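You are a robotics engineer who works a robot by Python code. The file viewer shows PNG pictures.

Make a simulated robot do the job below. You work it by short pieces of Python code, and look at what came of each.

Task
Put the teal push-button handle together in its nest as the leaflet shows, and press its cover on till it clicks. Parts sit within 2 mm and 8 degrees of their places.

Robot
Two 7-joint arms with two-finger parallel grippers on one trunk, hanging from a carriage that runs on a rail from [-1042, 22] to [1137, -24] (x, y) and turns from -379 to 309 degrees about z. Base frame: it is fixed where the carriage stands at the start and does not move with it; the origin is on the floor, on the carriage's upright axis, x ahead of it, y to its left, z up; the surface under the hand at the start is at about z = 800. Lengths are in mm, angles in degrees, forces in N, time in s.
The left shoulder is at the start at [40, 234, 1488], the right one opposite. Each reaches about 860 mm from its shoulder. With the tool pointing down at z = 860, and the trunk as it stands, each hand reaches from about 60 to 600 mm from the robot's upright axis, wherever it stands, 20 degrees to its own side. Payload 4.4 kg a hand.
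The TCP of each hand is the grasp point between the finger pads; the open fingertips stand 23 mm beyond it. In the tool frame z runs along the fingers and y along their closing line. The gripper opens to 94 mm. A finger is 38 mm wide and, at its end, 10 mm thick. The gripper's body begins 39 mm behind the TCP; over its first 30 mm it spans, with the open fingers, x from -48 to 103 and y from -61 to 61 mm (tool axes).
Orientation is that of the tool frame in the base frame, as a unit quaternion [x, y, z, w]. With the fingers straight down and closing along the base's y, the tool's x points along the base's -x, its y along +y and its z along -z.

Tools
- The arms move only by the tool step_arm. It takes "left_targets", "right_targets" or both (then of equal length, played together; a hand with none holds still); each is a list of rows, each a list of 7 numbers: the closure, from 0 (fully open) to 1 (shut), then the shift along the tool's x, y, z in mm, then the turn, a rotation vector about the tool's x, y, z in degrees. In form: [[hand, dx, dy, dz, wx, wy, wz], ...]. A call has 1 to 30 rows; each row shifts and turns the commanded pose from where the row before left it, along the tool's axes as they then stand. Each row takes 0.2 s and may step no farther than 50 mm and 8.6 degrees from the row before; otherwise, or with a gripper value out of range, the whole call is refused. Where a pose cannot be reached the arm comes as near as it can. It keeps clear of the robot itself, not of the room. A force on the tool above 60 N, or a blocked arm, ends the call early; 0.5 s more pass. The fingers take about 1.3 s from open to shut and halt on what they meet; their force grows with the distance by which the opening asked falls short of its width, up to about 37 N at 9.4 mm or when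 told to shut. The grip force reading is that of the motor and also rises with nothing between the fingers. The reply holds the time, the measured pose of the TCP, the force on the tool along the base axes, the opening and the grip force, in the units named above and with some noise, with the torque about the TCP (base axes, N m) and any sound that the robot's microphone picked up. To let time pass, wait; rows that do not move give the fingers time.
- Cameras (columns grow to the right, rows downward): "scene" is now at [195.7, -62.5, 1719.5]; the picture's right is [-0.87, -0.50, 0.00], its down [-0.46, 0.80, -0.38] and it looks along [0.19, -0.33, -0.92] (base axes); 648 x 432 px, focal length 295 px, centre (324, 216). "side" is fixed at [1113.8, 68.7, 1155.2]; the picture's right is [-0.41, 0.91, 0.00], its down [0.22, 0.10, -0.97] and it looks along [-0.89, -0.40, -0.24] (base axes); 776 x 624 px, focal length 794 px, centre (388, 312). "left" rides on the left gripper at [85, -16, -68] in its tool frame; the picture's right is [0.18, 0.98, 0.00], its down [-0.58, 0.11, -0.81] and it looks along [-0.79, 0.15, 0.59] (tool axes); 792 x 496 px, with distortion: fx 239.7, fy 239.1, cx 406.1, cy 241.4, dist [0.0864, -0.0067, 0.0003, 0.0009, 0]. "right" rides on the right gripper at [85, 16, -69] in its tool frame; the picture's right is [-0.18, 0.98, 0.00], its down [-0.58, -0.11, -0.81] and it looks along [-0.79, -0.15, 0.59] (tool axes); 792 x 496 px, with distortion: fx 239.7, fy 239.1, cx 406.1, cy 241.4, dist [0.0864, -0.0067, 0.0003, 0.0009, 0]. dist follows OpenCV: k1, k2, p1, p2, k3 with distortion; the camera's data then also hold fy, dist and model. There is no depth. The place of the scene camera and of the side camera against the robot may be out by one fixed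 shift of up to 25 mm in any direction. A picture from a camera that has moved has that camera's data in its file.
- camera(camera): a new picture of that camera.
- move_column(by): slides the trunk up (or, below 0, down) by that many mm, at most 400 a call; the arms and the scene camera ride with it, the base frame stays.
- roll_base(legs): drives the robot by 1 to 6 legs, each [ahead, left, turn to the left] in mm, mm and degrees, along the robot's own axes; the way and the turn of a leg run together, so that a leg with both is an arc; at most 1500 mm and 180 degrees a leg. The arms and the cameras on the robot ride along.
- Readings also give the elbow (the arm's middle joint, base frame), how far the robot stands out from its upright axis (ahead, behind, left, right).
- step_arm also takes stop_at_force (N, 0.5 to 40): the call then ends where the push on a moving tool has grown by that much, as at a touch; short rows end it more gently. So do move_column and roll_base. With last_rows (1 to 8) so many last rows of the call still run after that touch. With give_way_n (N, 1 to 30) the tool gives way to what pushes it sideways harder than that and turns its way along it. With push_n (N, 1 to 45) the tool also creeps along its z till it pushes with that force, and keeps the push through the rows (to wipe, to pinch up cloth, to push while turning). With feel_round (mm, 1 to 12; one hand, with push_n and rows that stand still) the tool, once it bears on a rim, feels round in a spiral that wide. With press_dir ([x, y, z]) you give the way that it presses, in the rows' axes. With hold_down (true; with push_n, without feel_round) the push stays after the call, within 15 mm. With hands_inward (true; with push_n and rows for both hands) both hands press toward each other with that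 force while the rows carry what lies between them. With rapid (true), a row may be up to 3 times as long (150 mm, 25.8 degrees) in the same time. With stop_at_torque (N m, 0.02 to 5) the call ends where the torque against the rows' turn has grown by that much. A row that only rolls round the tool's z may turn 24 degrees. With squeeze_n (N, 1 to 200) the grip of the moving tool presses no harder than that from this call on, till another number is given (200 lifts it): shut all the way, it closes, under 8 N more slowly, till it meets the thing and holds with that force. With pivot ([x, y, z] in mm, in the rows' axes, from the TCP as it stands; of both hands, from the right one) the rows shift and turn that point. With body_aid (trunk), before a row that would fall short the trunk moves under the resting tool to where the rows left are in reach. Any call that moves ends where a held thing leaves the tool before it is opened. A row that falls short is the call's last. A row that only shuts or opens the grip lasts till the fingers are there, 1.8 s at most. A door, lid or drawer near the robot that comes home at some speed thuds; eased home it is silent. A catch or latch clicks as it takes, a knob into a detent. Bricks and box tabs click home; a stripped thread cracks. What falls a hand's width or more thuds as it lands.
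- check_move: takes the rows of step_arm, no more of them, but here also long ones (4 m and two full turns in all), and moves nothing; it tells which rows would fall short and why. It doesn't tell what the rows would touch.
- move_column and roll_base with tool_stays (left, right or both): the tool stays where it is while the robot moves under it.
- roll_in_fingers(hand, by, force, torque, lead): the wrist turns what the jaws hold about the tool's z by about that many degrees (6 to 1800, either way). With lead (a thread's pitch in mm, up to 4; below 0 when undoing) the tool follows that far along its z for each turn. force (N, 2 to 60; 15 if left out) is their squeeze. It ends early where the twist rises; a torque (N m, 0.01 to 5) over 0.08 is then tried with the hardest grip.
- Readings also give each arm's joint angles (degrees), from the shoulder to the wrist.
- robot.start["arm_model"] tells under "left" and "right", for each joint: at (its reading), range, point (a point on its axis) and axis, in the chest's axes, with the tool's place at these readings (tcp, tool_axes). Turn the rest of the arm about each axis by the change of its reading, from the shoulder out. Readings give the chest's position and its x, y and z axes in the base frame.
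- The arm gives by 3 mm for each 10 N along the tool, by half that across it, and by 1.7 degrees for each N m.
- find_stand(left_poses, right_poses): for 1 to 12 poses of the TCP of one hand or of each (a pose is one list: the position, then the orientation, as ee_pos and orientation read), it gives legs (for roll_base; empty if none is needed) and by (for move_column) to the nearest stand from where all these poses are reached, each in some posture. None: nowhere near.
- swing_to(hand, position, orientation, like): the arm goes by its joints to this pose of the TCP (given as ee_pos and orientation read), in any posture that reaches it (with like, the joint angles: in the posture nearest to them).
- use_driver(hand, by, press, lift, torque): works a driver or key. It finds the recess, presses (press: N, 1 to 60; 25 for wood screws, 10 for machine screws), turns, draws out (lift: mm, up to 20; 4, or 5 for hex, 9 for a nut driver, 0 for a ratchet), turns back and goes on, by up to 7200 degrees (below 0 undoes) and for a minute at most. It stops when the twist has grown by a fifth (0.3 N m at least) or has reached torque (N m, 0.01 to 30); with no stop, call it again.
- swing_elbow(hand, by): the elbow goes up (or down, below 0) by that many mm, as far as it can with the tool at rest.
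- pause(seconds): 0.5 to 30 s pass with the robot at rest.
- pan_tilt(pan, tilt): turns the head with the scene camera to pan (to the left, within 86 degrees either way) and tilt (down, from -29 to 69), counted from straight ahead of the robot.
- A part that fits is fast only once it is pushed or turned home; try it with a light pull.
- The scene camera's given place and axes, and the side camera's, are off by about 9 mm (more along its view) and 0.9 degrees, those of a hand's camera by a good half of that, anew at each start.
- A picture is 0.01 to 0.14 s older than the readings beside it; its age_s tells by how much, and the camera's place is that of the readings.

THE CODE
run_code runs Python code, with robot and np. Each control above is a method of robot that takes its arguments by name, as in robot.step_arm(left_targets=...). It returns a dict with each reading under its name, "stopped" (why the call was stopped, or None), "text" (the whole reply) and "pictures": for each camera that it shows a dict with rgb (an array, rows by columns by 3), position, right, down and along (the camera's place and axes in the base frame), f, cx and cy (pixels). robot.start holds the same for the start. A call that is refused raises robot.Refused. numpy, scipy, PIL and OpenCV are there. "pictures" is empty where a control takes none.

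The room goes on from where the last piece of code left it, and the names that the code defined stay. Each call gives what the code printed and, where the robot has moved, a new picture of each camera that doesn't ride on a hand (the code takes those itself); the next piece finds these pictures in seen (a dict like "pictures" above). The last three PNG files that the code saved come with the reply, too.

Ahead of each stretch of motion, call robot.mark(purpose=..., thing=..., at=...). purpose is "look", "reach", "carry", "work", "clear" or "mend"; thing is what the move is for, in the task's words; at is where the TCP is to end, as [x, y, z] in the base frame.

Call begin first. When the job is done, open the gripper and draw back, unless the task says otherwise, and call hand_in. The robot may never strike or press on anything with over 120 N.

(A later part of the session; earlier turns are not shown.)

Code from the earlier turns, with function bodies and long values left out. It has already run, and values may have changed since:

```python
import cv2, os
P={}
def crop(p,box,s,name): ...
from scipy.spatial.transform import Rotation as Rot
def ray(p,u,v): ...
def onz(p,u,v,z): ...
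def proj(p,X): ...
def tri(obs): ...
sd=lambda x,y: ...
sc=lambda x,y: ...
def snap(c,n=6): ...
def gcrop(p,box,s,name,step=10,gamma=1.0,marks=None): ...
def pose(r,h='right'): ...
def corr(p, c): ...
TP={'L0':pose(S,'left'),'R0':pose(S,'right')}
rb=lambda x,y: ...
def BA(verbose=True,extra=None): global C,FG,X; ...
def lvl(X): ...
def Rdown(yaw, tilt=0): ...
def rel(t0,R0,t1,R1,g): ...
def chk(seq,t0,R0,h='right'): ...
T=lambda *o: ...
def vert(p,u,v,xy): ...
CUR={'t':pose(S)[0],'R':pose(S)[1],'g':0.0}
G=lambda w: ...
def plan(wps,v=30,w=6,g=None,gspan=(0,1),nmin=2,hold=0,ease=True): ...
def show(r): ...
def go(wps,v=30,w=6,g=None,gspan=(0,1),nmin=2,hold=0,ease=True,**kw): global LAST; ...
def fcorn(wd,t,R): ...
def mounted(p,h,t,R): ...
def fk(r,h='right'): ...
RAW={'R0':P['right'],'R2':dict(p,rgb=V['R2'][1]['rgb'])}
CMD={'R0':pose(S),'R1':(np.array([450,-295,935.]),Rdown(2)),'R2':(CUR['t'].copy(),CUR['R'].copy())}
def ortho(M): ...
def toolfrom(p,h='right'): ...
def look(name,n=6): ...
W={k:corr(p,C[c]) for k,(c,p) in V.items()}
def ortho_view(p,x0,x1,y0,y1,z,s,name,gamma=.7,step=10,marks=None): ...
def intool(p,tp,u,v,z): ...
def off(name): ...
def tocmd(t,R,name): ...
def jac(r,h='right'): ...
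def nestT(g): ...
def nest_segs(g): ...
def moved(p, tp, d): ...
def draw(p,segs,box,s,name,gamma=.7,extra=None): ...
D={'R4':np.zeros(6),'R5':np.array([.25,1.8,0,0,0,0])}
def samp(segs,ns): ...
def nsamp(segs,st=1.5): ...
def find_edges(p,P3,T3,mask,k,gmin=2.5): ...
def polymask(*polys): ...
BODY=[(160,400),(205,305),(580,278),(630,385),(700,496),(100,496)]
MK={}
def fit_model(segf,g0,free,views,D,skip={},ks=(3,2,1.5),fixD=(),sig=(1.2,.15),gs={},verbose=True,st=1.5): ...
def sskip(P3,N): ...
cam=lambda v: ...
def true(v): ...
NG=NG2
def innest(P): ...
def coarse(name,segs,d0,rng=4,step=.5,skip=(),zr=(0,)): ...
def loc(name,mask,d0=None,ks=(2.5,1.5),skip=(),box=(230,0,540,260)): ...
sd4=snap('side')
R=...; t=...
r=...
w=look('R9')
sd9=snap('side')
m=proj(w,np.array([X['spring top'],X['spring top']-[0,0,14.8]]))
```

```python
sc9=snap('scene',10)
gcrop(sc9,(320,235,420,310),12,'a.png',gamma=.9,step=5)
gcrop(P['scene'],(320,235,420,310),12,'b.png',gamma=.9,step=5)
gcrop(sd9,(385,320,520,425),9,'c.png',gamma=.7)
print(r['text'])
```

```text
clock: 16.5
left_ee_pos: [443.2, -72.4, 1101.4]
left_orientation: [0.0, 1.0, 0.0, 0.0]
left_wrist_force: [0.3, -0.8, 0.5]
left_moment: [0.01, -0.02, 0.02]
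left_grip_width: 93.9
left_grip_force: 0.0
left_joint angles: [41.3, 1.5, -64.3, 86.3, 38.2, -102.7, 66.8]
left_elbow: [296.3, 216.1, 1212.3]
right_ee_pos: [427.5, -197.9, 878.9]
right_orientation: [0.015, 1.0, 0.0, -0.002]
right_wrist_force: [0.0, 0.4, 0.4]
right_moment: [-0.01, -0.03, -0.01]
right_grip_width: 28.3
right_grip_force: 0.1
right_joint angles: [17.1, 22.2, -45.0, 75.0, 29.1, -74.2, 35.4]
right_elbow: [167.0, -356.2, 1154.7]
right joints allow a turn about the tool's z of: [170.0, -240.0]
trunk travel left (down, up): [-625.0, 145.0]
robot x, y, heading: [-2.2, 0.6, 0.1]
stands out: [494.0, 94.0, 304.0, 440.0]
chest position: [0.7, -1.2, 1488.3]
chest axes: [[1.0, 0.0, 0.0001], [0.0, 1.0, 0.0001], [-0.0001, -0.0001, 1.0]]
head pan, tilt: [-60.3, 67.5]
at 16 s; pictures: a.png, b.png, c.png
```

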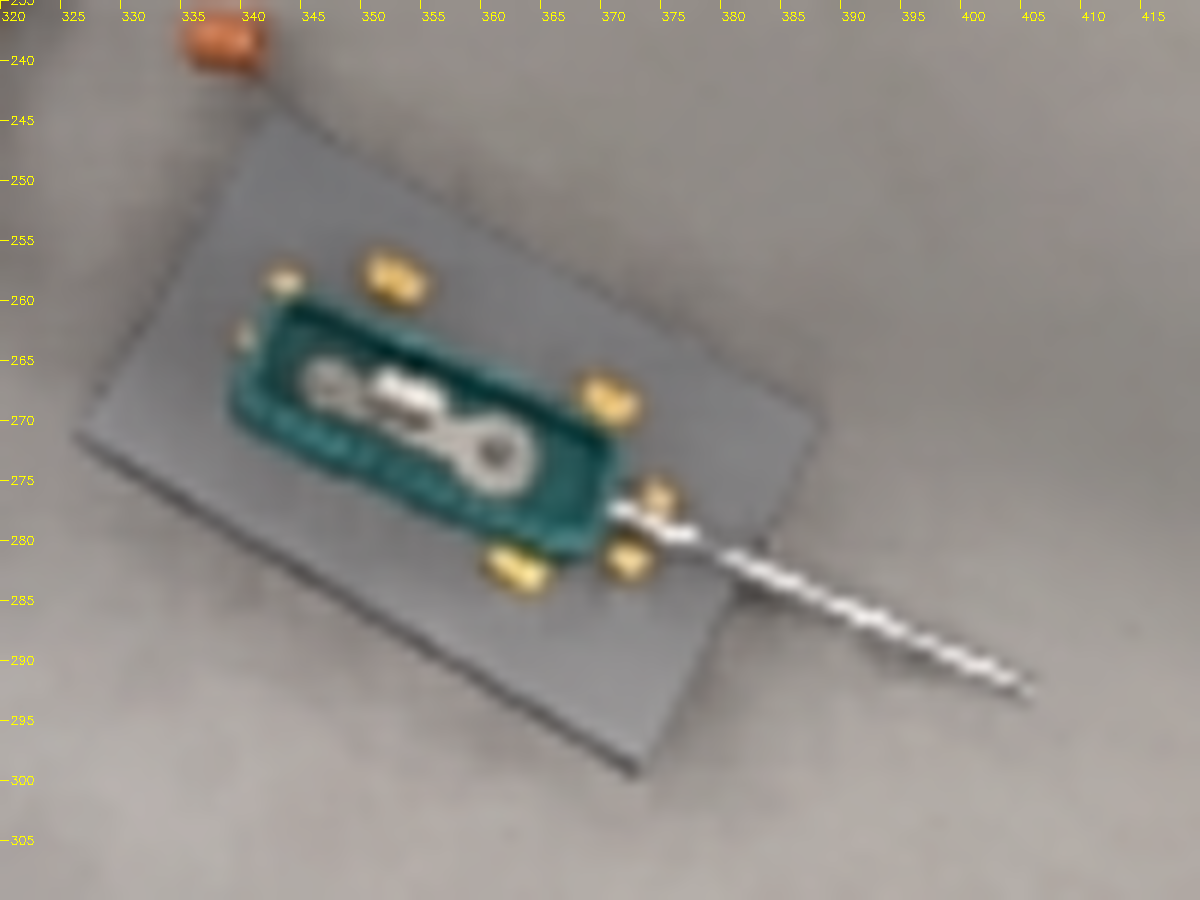

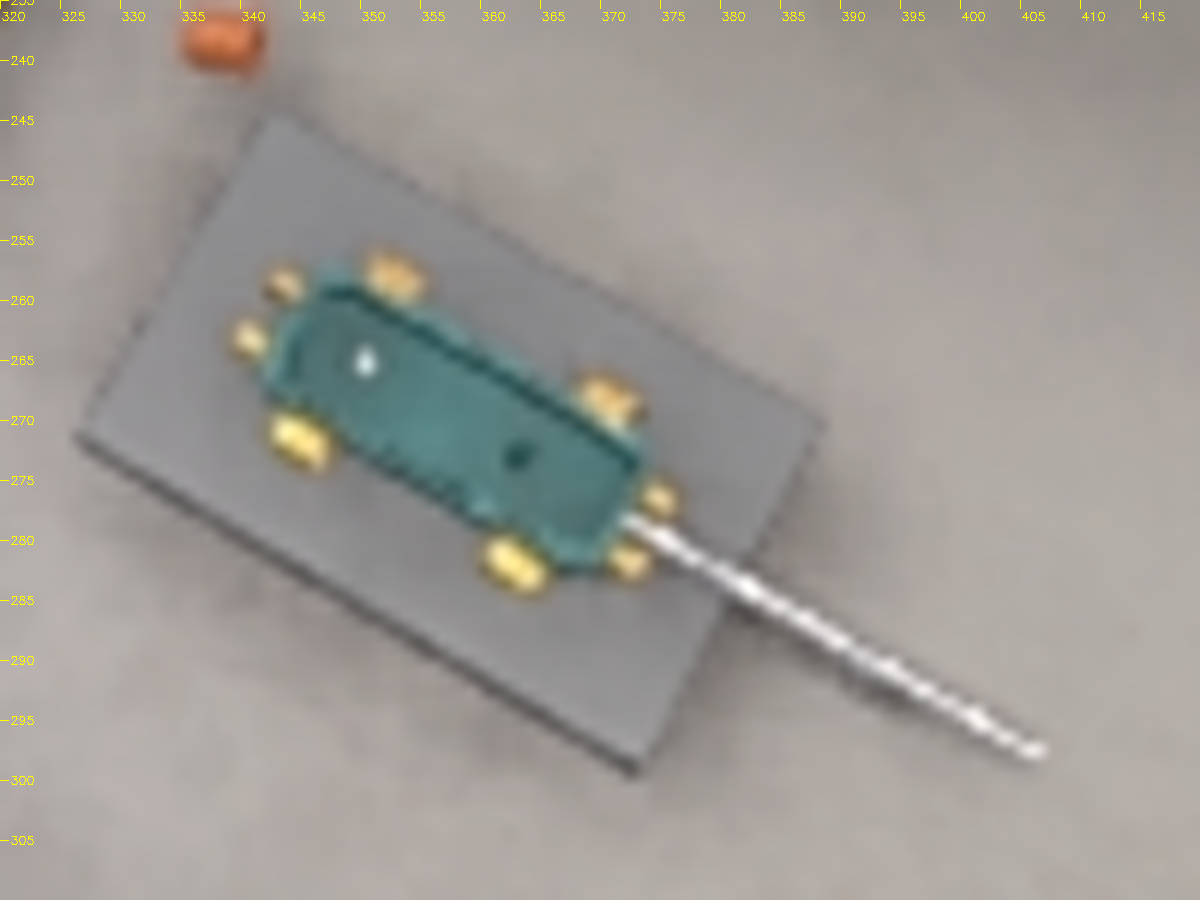

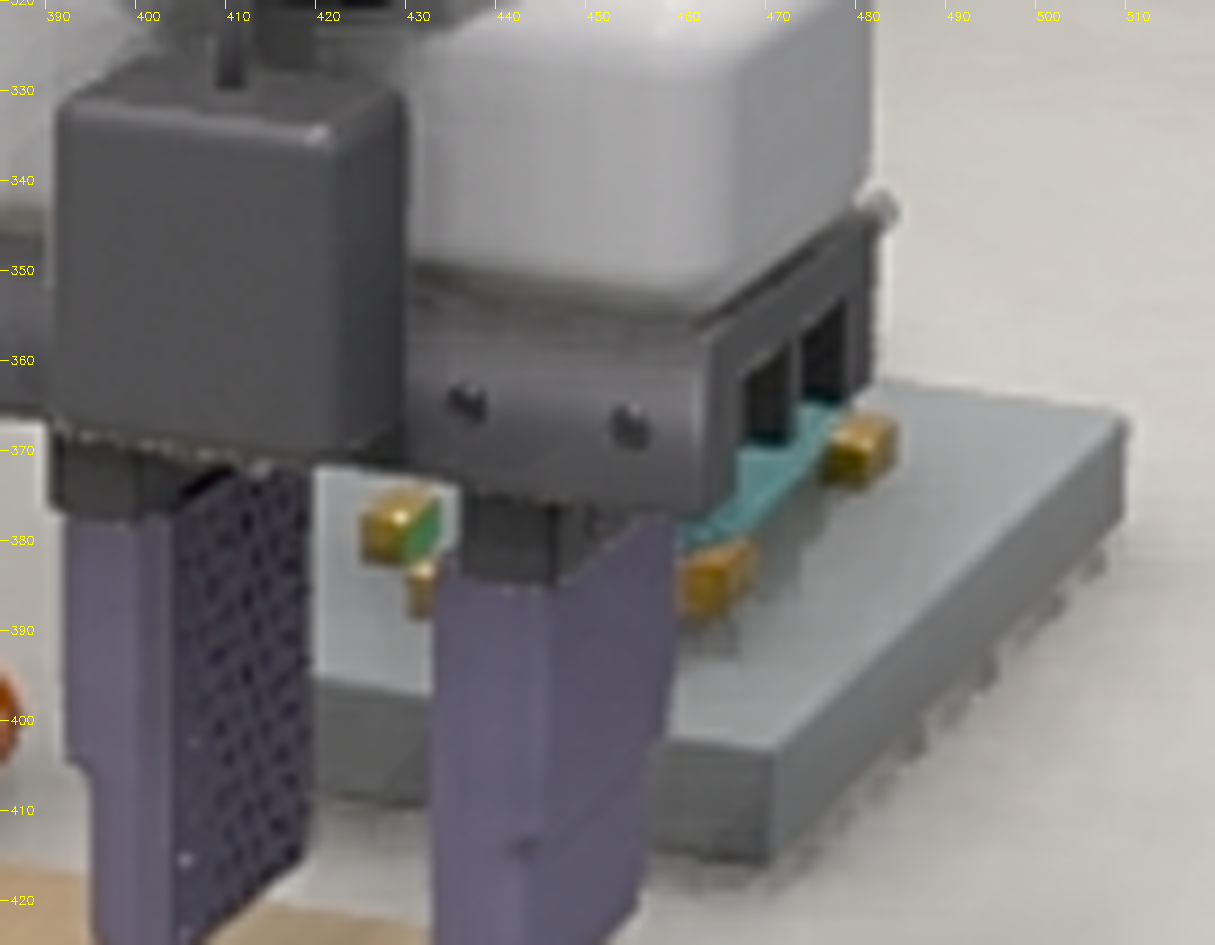

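```python
robot.mark(purpose='mend',thing='handle housing',at=[190,-246,850])
r=go([((380,-210,893),Rdown(-0.5)),((250,-240,900),Rdown(3)),((180,-249,890),Rdown(4))],v=32,g=G(62),gspan=(0,.7))
w=look('R10')
sd10=snap('side'); gcrop(sd10,(410,320,510,405),12,'c.png',gamma=.7,step=5)
gcrop(w,(250,0,540,260),4.5,'a.png',gamma=.7,step=20)
```

```text
t 19.0 pos [ 180.4 -246.4  891.5] cmd [ 180. -249.  890.] rot err [-0.11 -0.   -0.1 ] F [-0.1, 0.6, -0.6] M [0.02, -0.02, -0.02] w 61.5 gf 0.0 stopped None
   joints [-13.9, 42.5, -46.6, 109.4, 17.1, -68.6, 47.8] chest [0.6, -1.3, 1488.1] {"right joints allow a turn about the tool's z of": [180.0, -290.0]}
R10 true [ 179.42 -247.88  890.68] true-cmd [-0.58  1.12  0.68] rot [-0.18 -0.03 -0.16]
at 19 s; pictures: scene, side, R10.png, c.png, a.png
```

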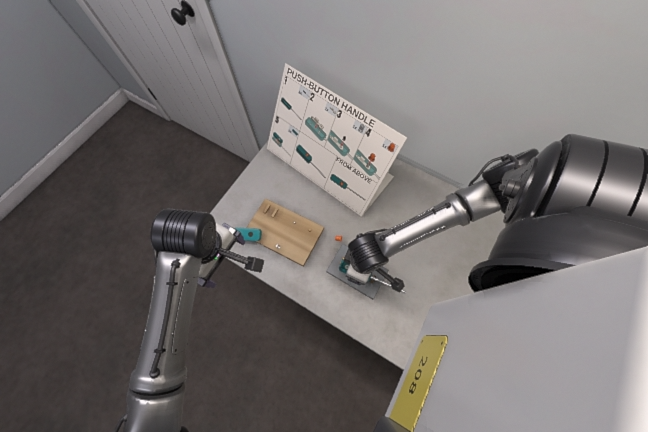

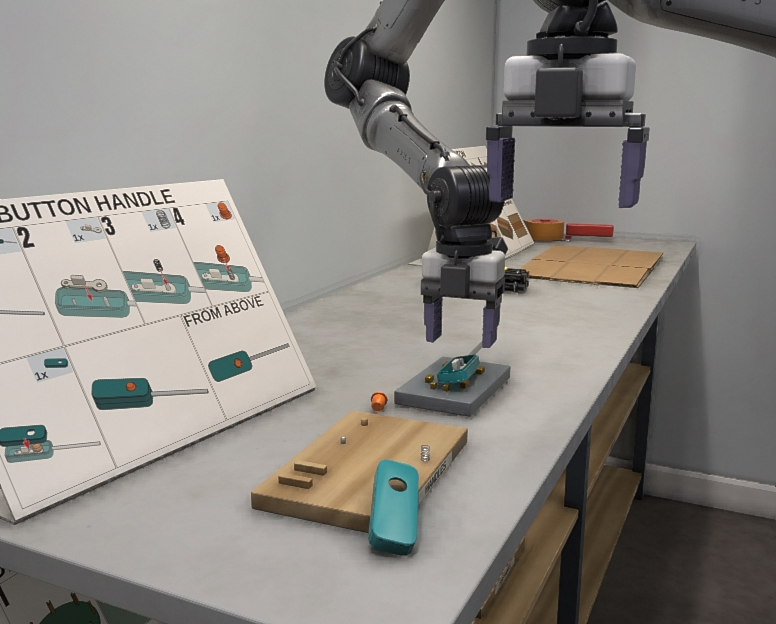

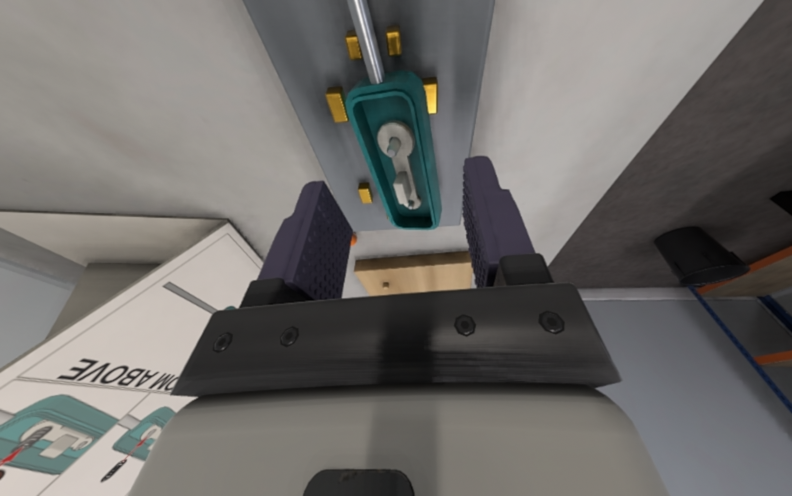

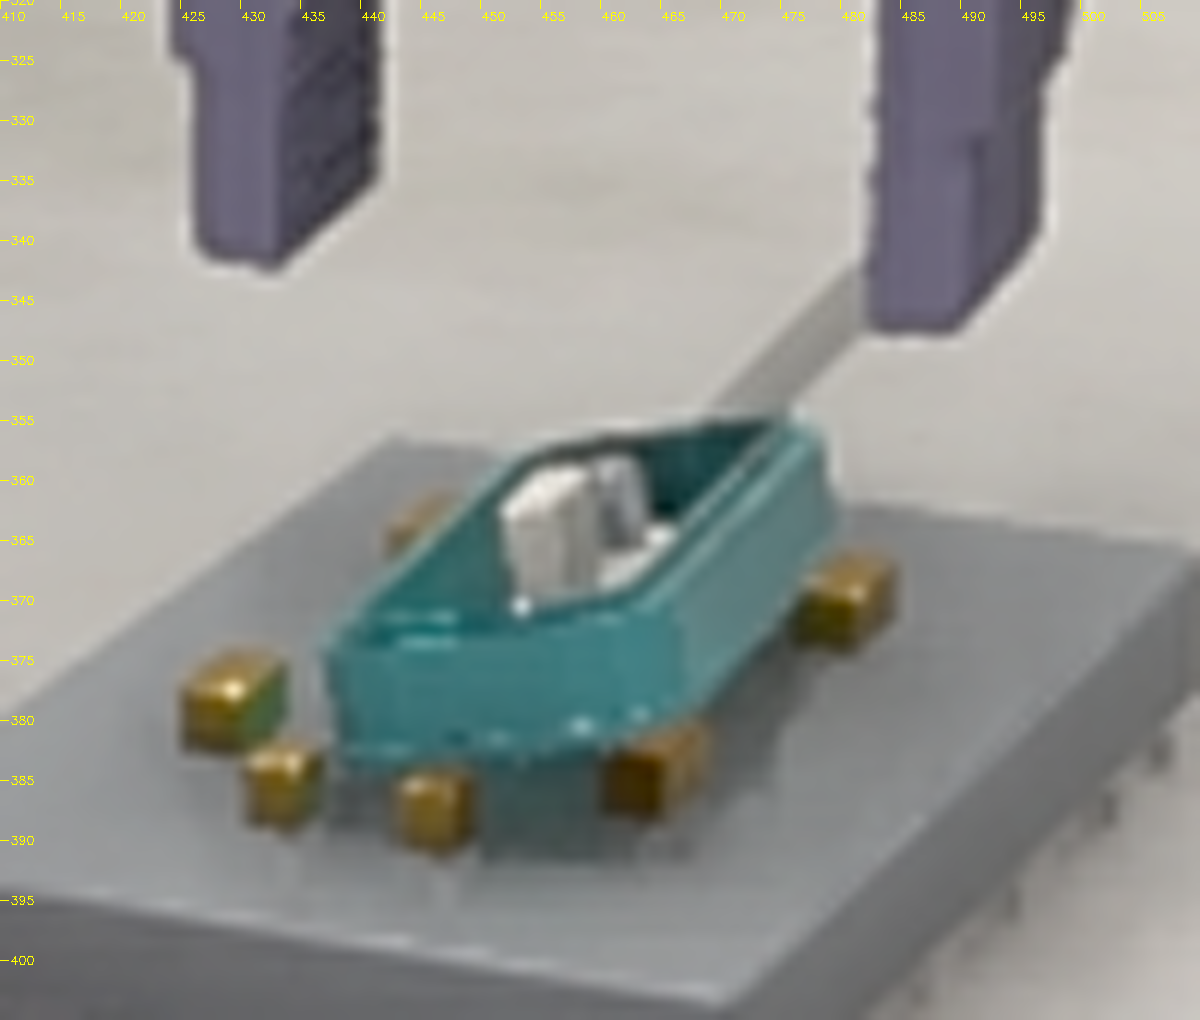

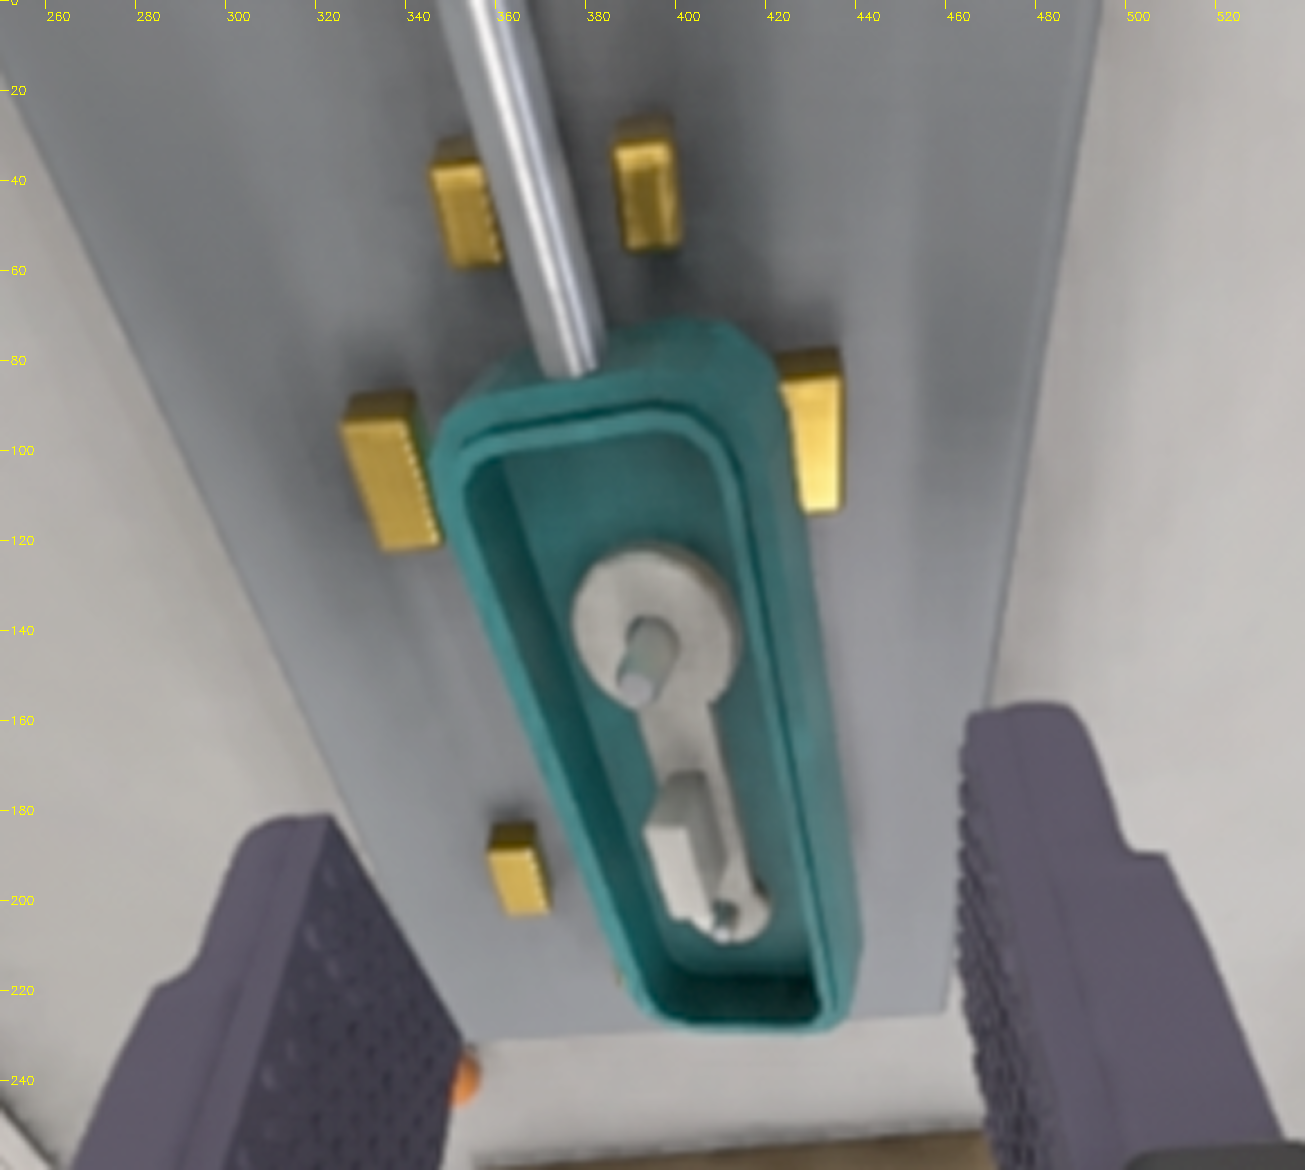

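```python
def fingmask(wd,pad=4):
    p=corr(mounted(RAW['R4'],'right',np.zeros(3),np.eye(3)),C['right']); m=polymask(BODY)
    for sg in(1,-1):
        for (z0,z1,th) in[(0,23,11),(-39,2,14.5)]:
            c=np.array([[x,sg*(wd/2+y),z] for x in(-19,19) for y in(-.3,th) for z in(z0,z1)])
            cv2.fillConvexPoly(m,cv2.convexHull(proj(p,c).astype(np.int32)),1)
    return cv2.dilate(m,np.ones((2*pad+1,2*pad+1),np.uint8))
mk=fingmask(61.5)|polymask([(344,95),(365,70),(420,66),(430,120),(445,210),(440,233),(388,233),(346,120)])
t,R=loc('R10',mk,skip=('lip','lipend','out'))
W['side10']=corr(sd10,C['side'])
def housT(g):
    return np.array([g['hx'],g['hy'],g['hz']]),Rot.from_euler('ZYX',[g['yaw'],g['pit'],g['rol']],degrees=True).as_matrix()
def hous_segs(g):
    s=[]; o,R=housT(g)   # origin: middle of the lip's top plane
    def add(n,a,b): s.append((n,o+R@np.array(a,float),o+R@np.array(b,float)))
    for sg in(1,-1):
        add('lip%+d'%sg,(-g['li']+6,sg*14.5,0),(g['li']-6,sg*14.5,0))
        add('end%+d'%sg,(sg*g['li'],-8,0),(sg*g['li'],8,0))
        add('out%+d'%sg,(-37,sg*19.1,-2.25),(37,sg*19.1,-2.25))
        add('bot%+d'%sg,(-37,sg*19.1,-g['H']+.7),(37,sg*19.1,-g['H']+.7))
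        add('oend%+d'%sg,(sg*(g['li']+4.6),-9,-2.25),(sg*(g['li']+4.6),9,-2.25))
        add('bend%+d'%sg,(sg*(g['li']+4.6),-9,-g['H']+.7),(sg*(g['li']+4.6),9,-g['H']+.7))
    return s
c10=cam('R10')
print('pin',tri([(c10,391.7,152.6),(W['side10'],461,359)]),'small',tri([(c10,410.3,207.2),(W['side10'],453.4,370.5)]))
print('rod',tri([(W['side0'],483.3,343.3),(W['scene0'],405.5,292.3)]))
HG=dict(hx=186,hy=-248.5,hz=838,yaw=5.5,pit=-2,rol=13,li=43.4,H=15.9)
draw(c10,hous_segs(HG),(310,50,480,250),6,'a.png'); draw(W['side10'],hous_segs(HG),(420,340,495,395),14,'b.png')
```

```text
{}
R10 155 med 0.09 [-0.63  1.68 -1.98 -0.03  0.25  0.08] [ 178.79 -246.2   888.7 ]
  true-cmd [-1.21  2.8  -1.3 ] true-read [-1.61  0.2  -2.8 ] rot vs nest [-0.19  0.23  5.51]
pin (array([ 168.82, -249.43,  839.57]), [np.float64(0.1), np.float64(0.1)]) small (array([ 212.75, -244.18,  837.84]), [np.float64(0.0), np.float64(0.0)])
rod (array([  33.62, -261.28,  823.13]), [np.float64(0.4), np.float64(0.4)])
at 19 s; pictures: fit.png, a.png, b.png
```

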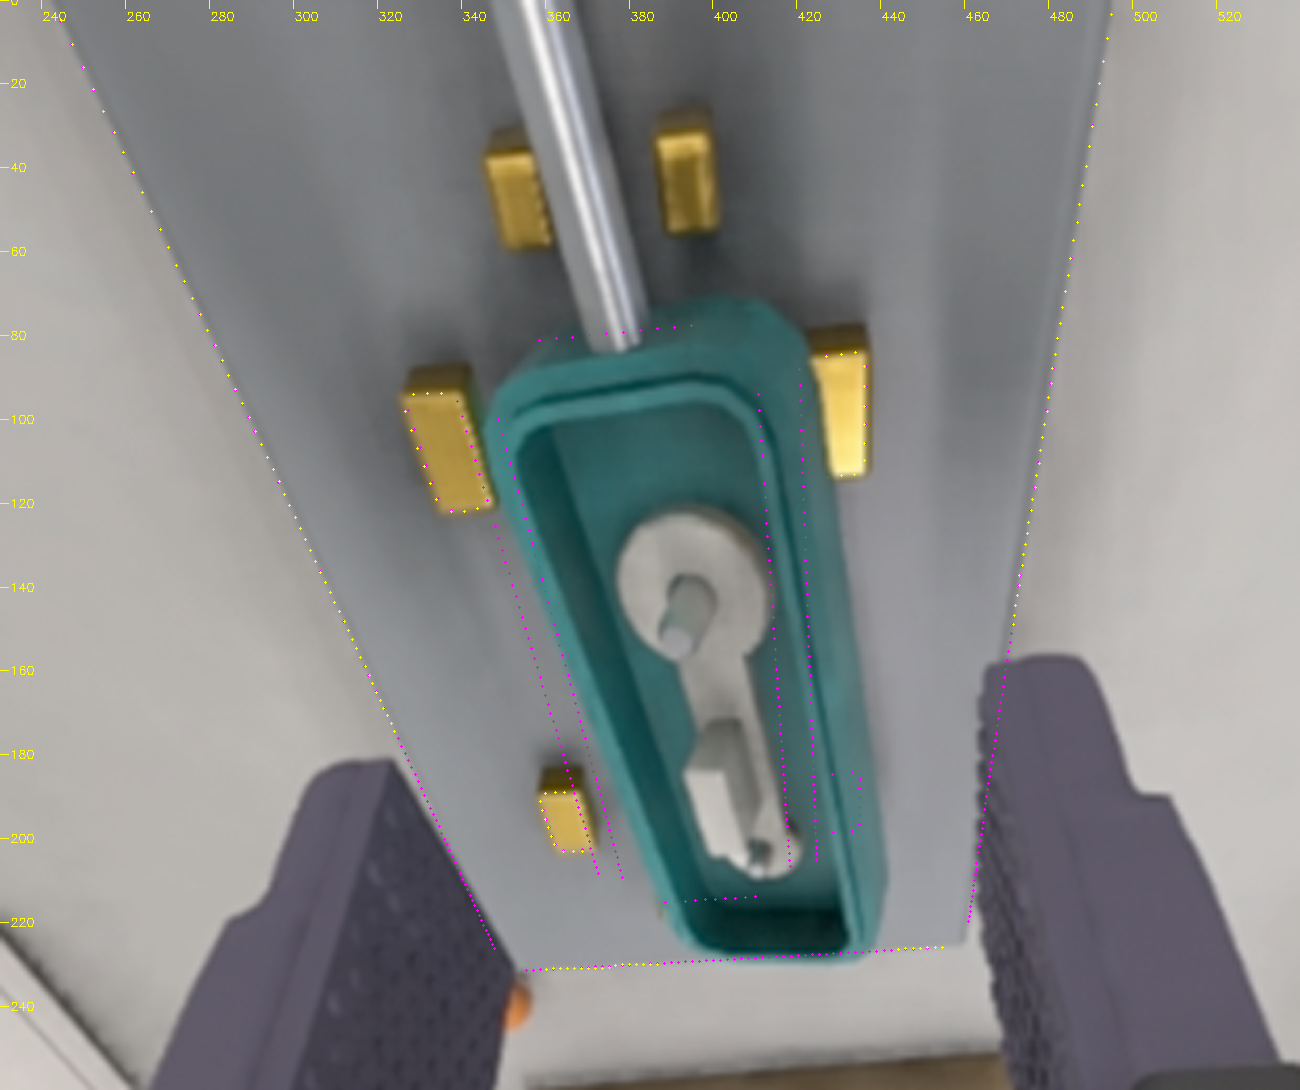

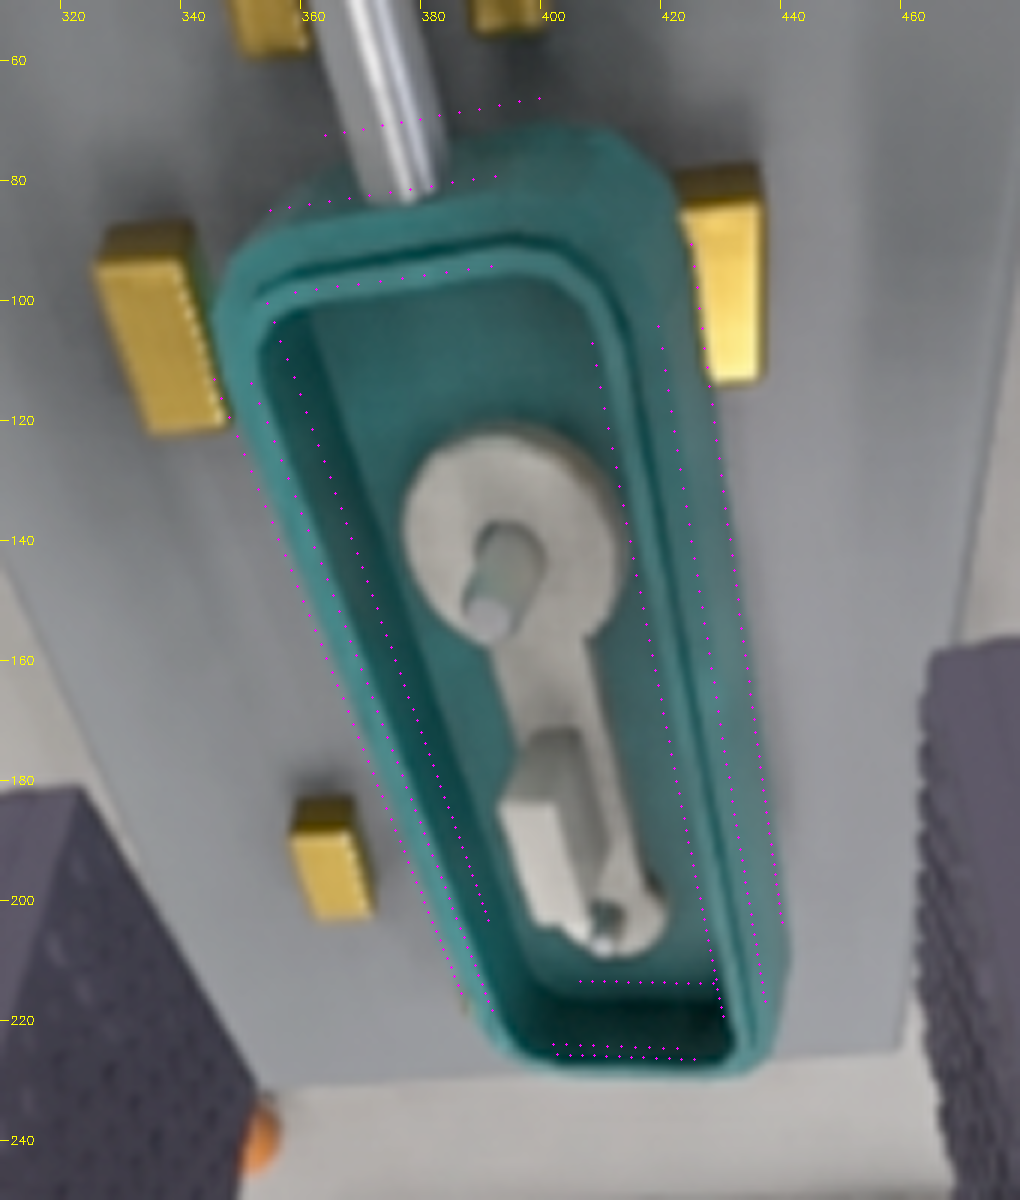

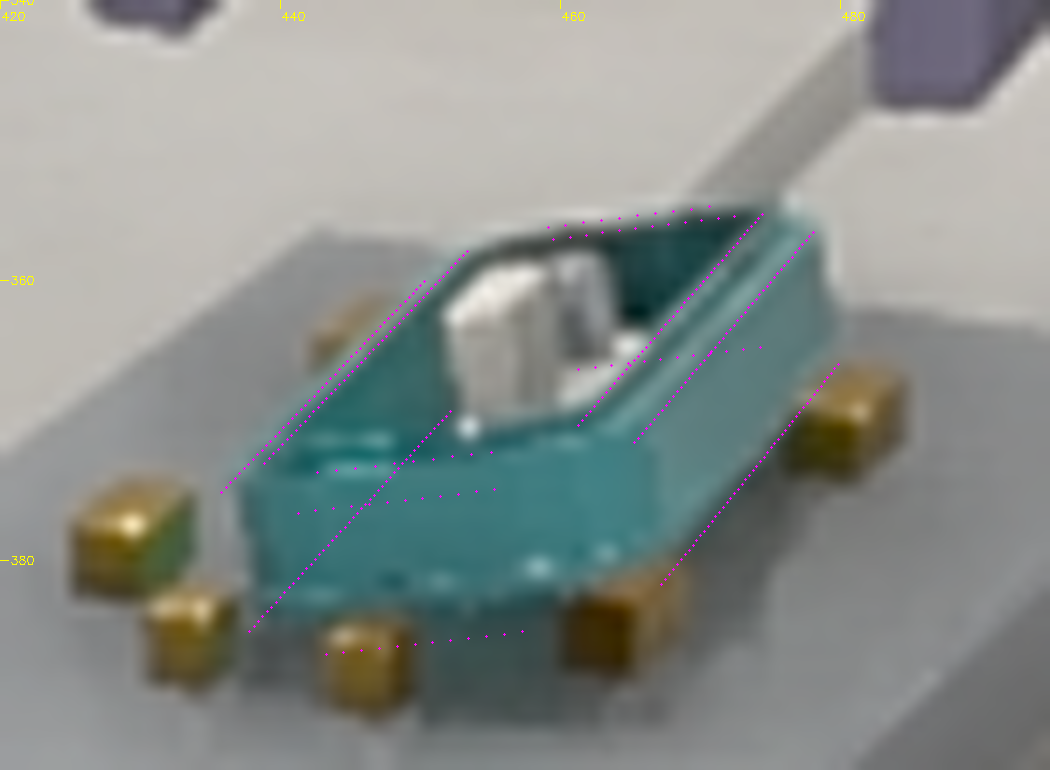

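```python
HG=dict(hx=187.2,hy=-247.3,hz=838.8,yaw=6,pit=-4,rol=13,li=43.4,H=15.9)
MK['R10']=fingmask(61.5)
sk={'R10':('bot-1','oend+1','bend+1','oend-1','out+1'),'side10':('bot-1','bend-1','oend-1','oend+1','end+1','lip+1','out-1','out+1')}
HG,E=fit_model(hous_segs,HG,list(HG),['R10','side10'],D,skip=sk,fixD=('R10',),ks=(3,2,1.5,1.5),gs={'H':.5,'li':1})
draw(c10,hous_segs(HG),(310,50,480,250),6,'a.png',extra=E['R10'][1][E['R10'][0]]); draw(W['side10'],hous_segs(HG),(420,340,495,395),14,'b.png',extra=E['side10'][1][E['side10'][0]])
o,Rh=housT(HG); print('pin in housing',Rh.T@(np.array([168.82,-249.43,839.57])-o),Rh.T@(np.array([212.75,-244.18,837.84])-o),Rh.T@(np.array([33.62,-261.28,823.13])-o))
ortho_view(c10,110,270,-305,-200,825.3,8,'c.png');
```

```text
{'hx': 187.06, 'hy': -247.48, 'hz': 838.96, 'yaw': 6.03, 'pit': -4.27, 'rol': 12.85, 'li': 43.5, 'H': 14.89}
R10 218 med 0.1 [-0.63  1.68 -1.98 -0.03  0.25  0.08] [ 178.79 -246.2   888.7 ]
side10 112 med 0.17 None 
pin in housing [-18.25   0.41   1.93] [25.74 -0.11 -3.1 ] [-154.79    1.36   -4.74]
at 19 s; pictures: a.png, b.png, c.png
```

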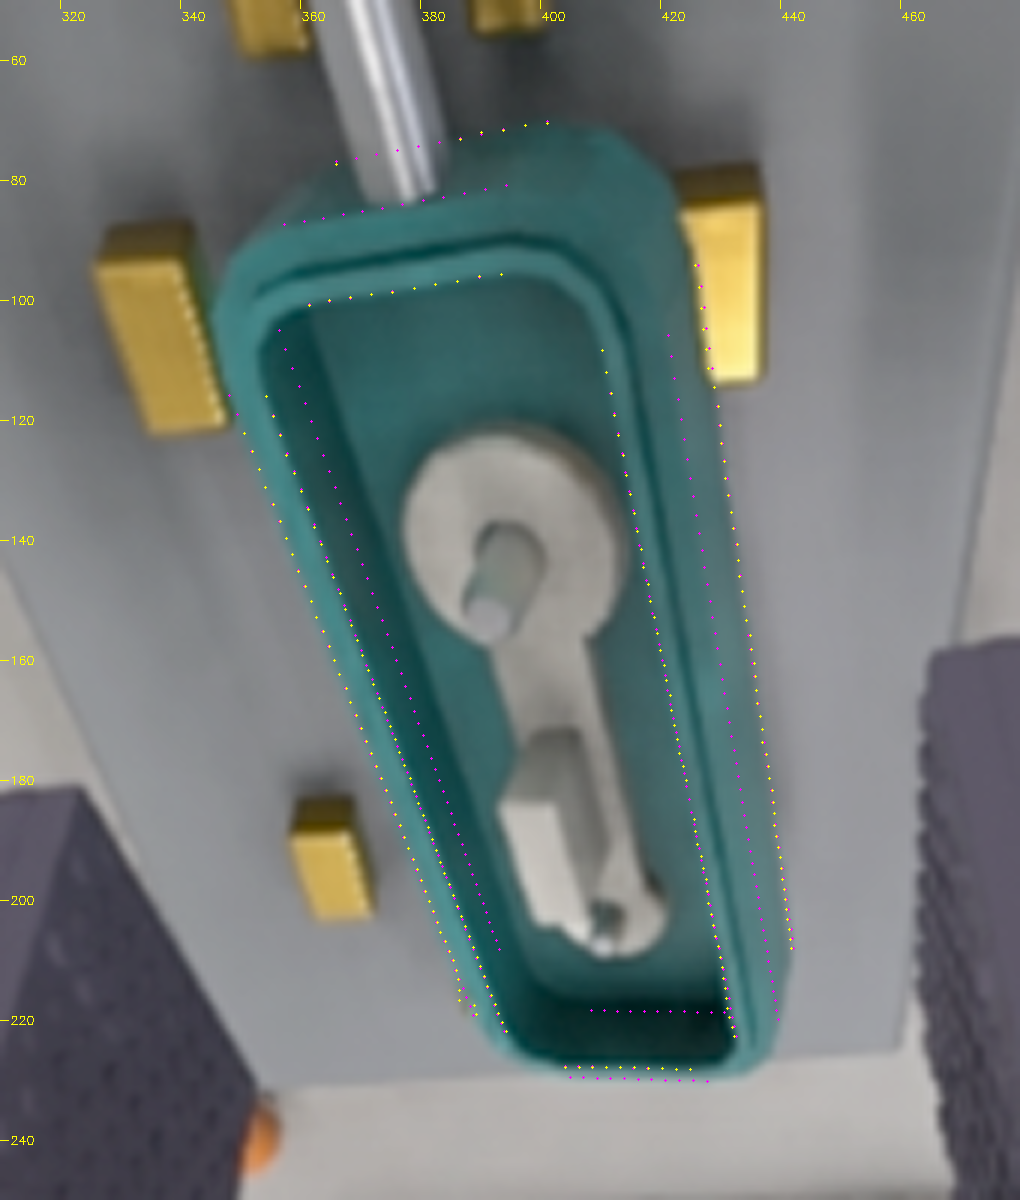

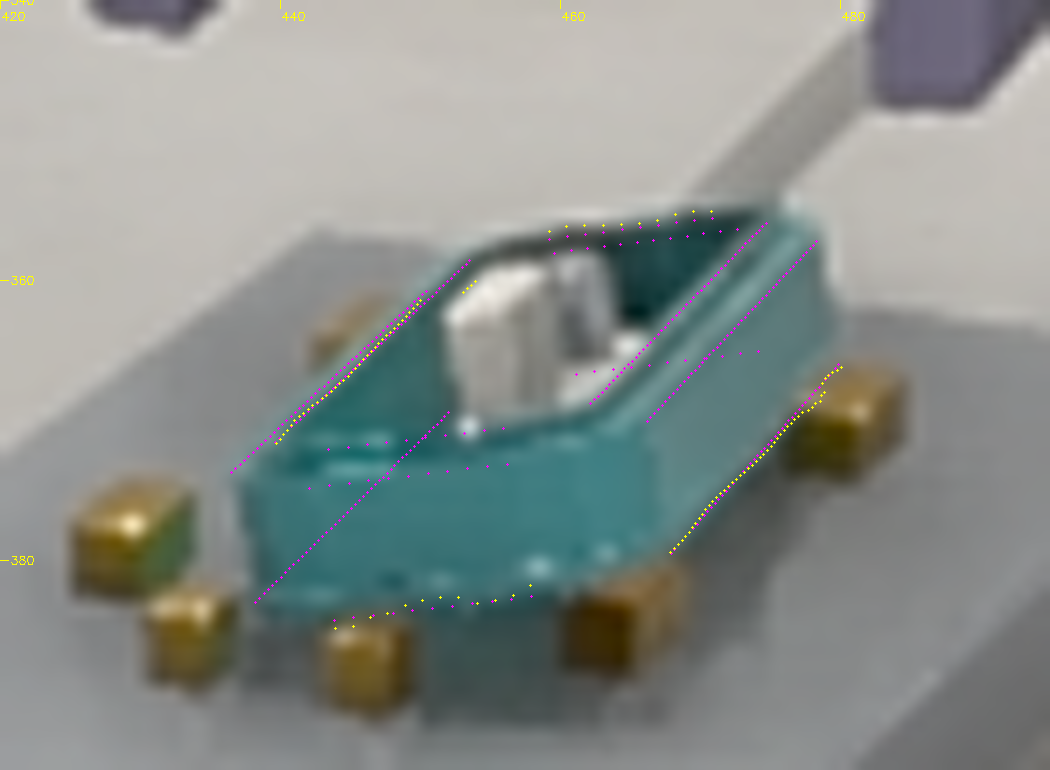

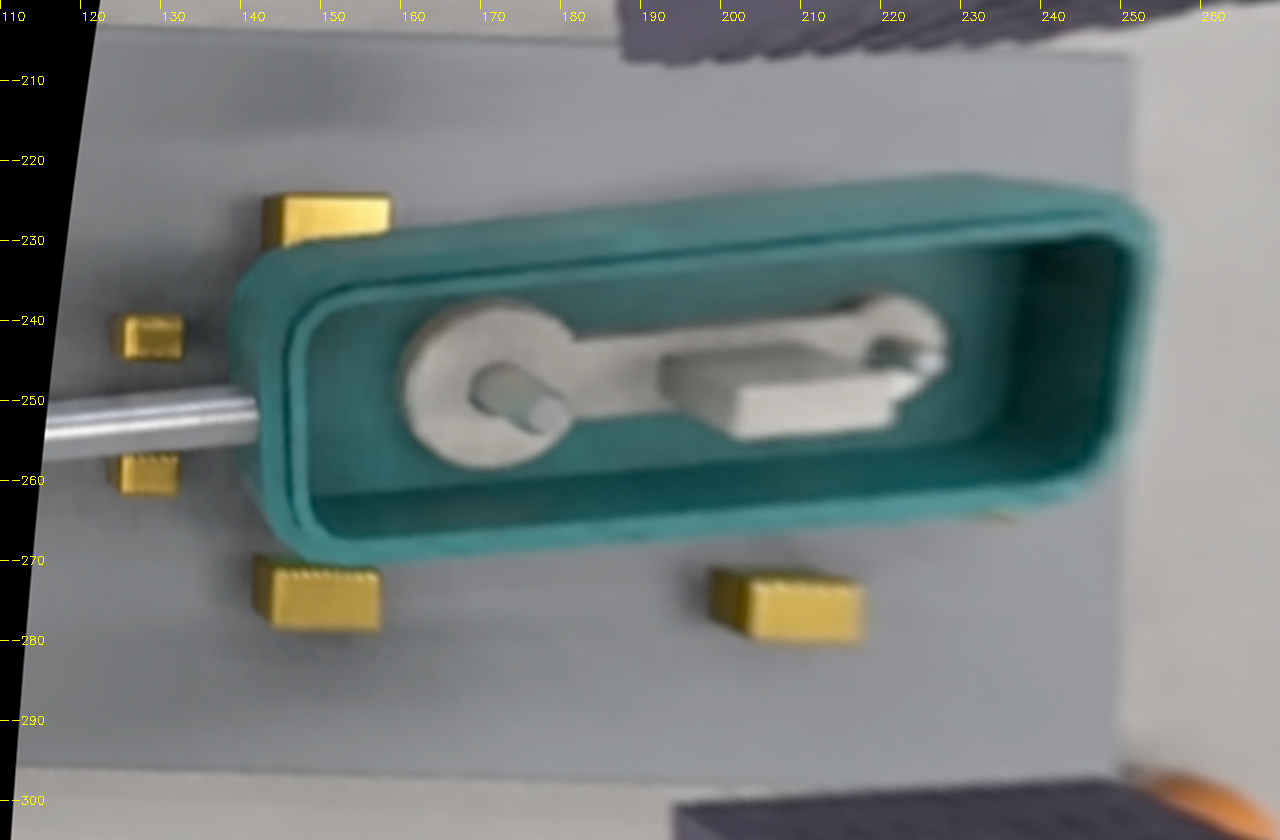

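```python
FLIP=np.diag([-1.,1,-1])
oh,Rh=housT(HG); Rg=Rh@FLIP; tg=oh+Rh@np.array([-3.5,0,23-7.5]); print(tg)
OFF=np.array([-.6,2.5,-1.9]); QO=Rot.from_rotvec(np.radians([-.1,.35,-.12])).as_matrix()
cmd=lambda t,R:(np.array(t,float)-OFF,QO.T@R)
robot.mark(purpose='mend',thing='handle housing',at=(tg-OFF).round(1).tolist())
r=go([cmd(tg-Rg[:,2]*18,Rg),cmd(tg,Rg)],v=6,w=5,g=G(45.5),gspan=(0,.4),ease=False,stop_at_force=5)
w=look('R11')
mk=fingmask(r['right_grip_width']); MK['R11']=mk
D['R11']=np.r_[CMD['R11'][0]+OFF-TP['R11'][0],0,.2,0]
hs=lambda g:hous_segs(HG)
D['R11']=coarse('R11',hous_segs(HG),D['R11'],rng=3,skip=sk['R10'],zr=(-1,0,1))
g,E=fit_model(hs,HG,[],['R11'],D,skip={'R11':sk['R10']+('bot+1',)},ks=(2,1.5))
t,R=true('R11'); print('tool in housing',Rh.T@(t-oh),np.degrees(Rot.from_matrix(Rg.T@R).as_rotvec()),'true-cmd',t-CUR['t'])
draw(cam('R11'),hous_segs(HG)+nest_segs(NG)[3:9],(270,20,520,270),5,'a.png',extra=E['R11'][1][E['R11'][0]])
sd11=snap('side'); gcrop(sd11,(410,320,510,405),12,'c.png',gamma=.7,step=5)
```

```text
[ 182.83 -251.39  853.77]
t 21.4 pos [ 181.8 -253.2  856. ] cmd [ 183.43 -253.89  855.67] rot err [-0.12 -0.32 -0.24] F [-0.4, 0.4, 1.7] M [0.0, -0.04, 0.0] w 45.7 gf 0.0 stopped stopped in row 7 (right hand): the force on the tool changed by as much as was asked; the commanded pose now lies on the row's line, as far along as the tool got
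   joints [-14.0, 44.6, -47.0, 100.8, 28.1, -46.5, 37.3] chest [0.6, -1.3, 1488.1] {"right joints allow a turn about the tool's z of": [200.0, -300.0], 'stopped in row 7 (right hand)': "the force on the tool changed by as much as was asked; the commanded pose now lies on the row's line, as far along as the tool got"}
clock: 21.4
left_ee_pos: [443.0, -72.5, 1101.3]
left_orientation: [0.0, 1.0, 0.0, 0.0]
left_wrist_force: [-0.4, -0.2, 0.1]
left_moment: [0.0, 0.0, -0.02]
left_grip_width: 93.9
left_grip_force: 0.0
left_joint angles: [41.3, 1.5, -64.3, 86.3, 38.2, -102.7, 66.8]
left_elbow: [296.3, 216.1, 1212.3]
right_ee_pos: [181.8, -253.2, 856.0]
right_orientation: [-0.056, 0.991, 0.113, 0.037]
right_wrist_force: [-0.4, 0.4, 1.7]
right_moment: [0.0, -0.04, 0.0]
right_grip_width: 45.7
right_grip_force: 0.0
right_joint angles: [-14.0, 44.6, -47.0, 100.8, 28.1, -46.5, 37.3]
right_elbow: [-8.6, -478.7, 1207.2]
right joints allow a turn about the tool's z of: [200.0, -300.0]
trunk travel left (down, up): [-625.0, 145.0]
robot x, y, heading: [-2.2, 0.6, 0.1]
stands out: [493.0, 94.0, 304.0, 566.0]
chest position: [0.6, -1.3, 1488.1]
chest axes: [[1.0, 0.0, 0.0], [0.0, 1.0, 0.0], [0.0, 0.0, 1.0]]
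head pan, tilt: [-60.3, 67.5]
stopped in row 7 (right hand): the force on the tool changed by as much as was asked; the commanded pose now lies on the row's line, as far along as the tool got
R11 true [ 182.84 -251.89  855.21] true-cmd [ 1.04  1.31 -0.79] rot [0.02 0.15 0.13]
{}
R11 145 med 0.14 [-0.87 -0.09 -1.38  0.04 -0.1  -0.04] [ 181.97 -251.97  853.83]
tool in housing [-4.41 -0.45 15.73] [ 0.03 -0.61 -0.11] true-cmd [ 0.17  1.23 -2.17]
at 21 s; pictures: scene, side, R11.png, a.png, c.png
```

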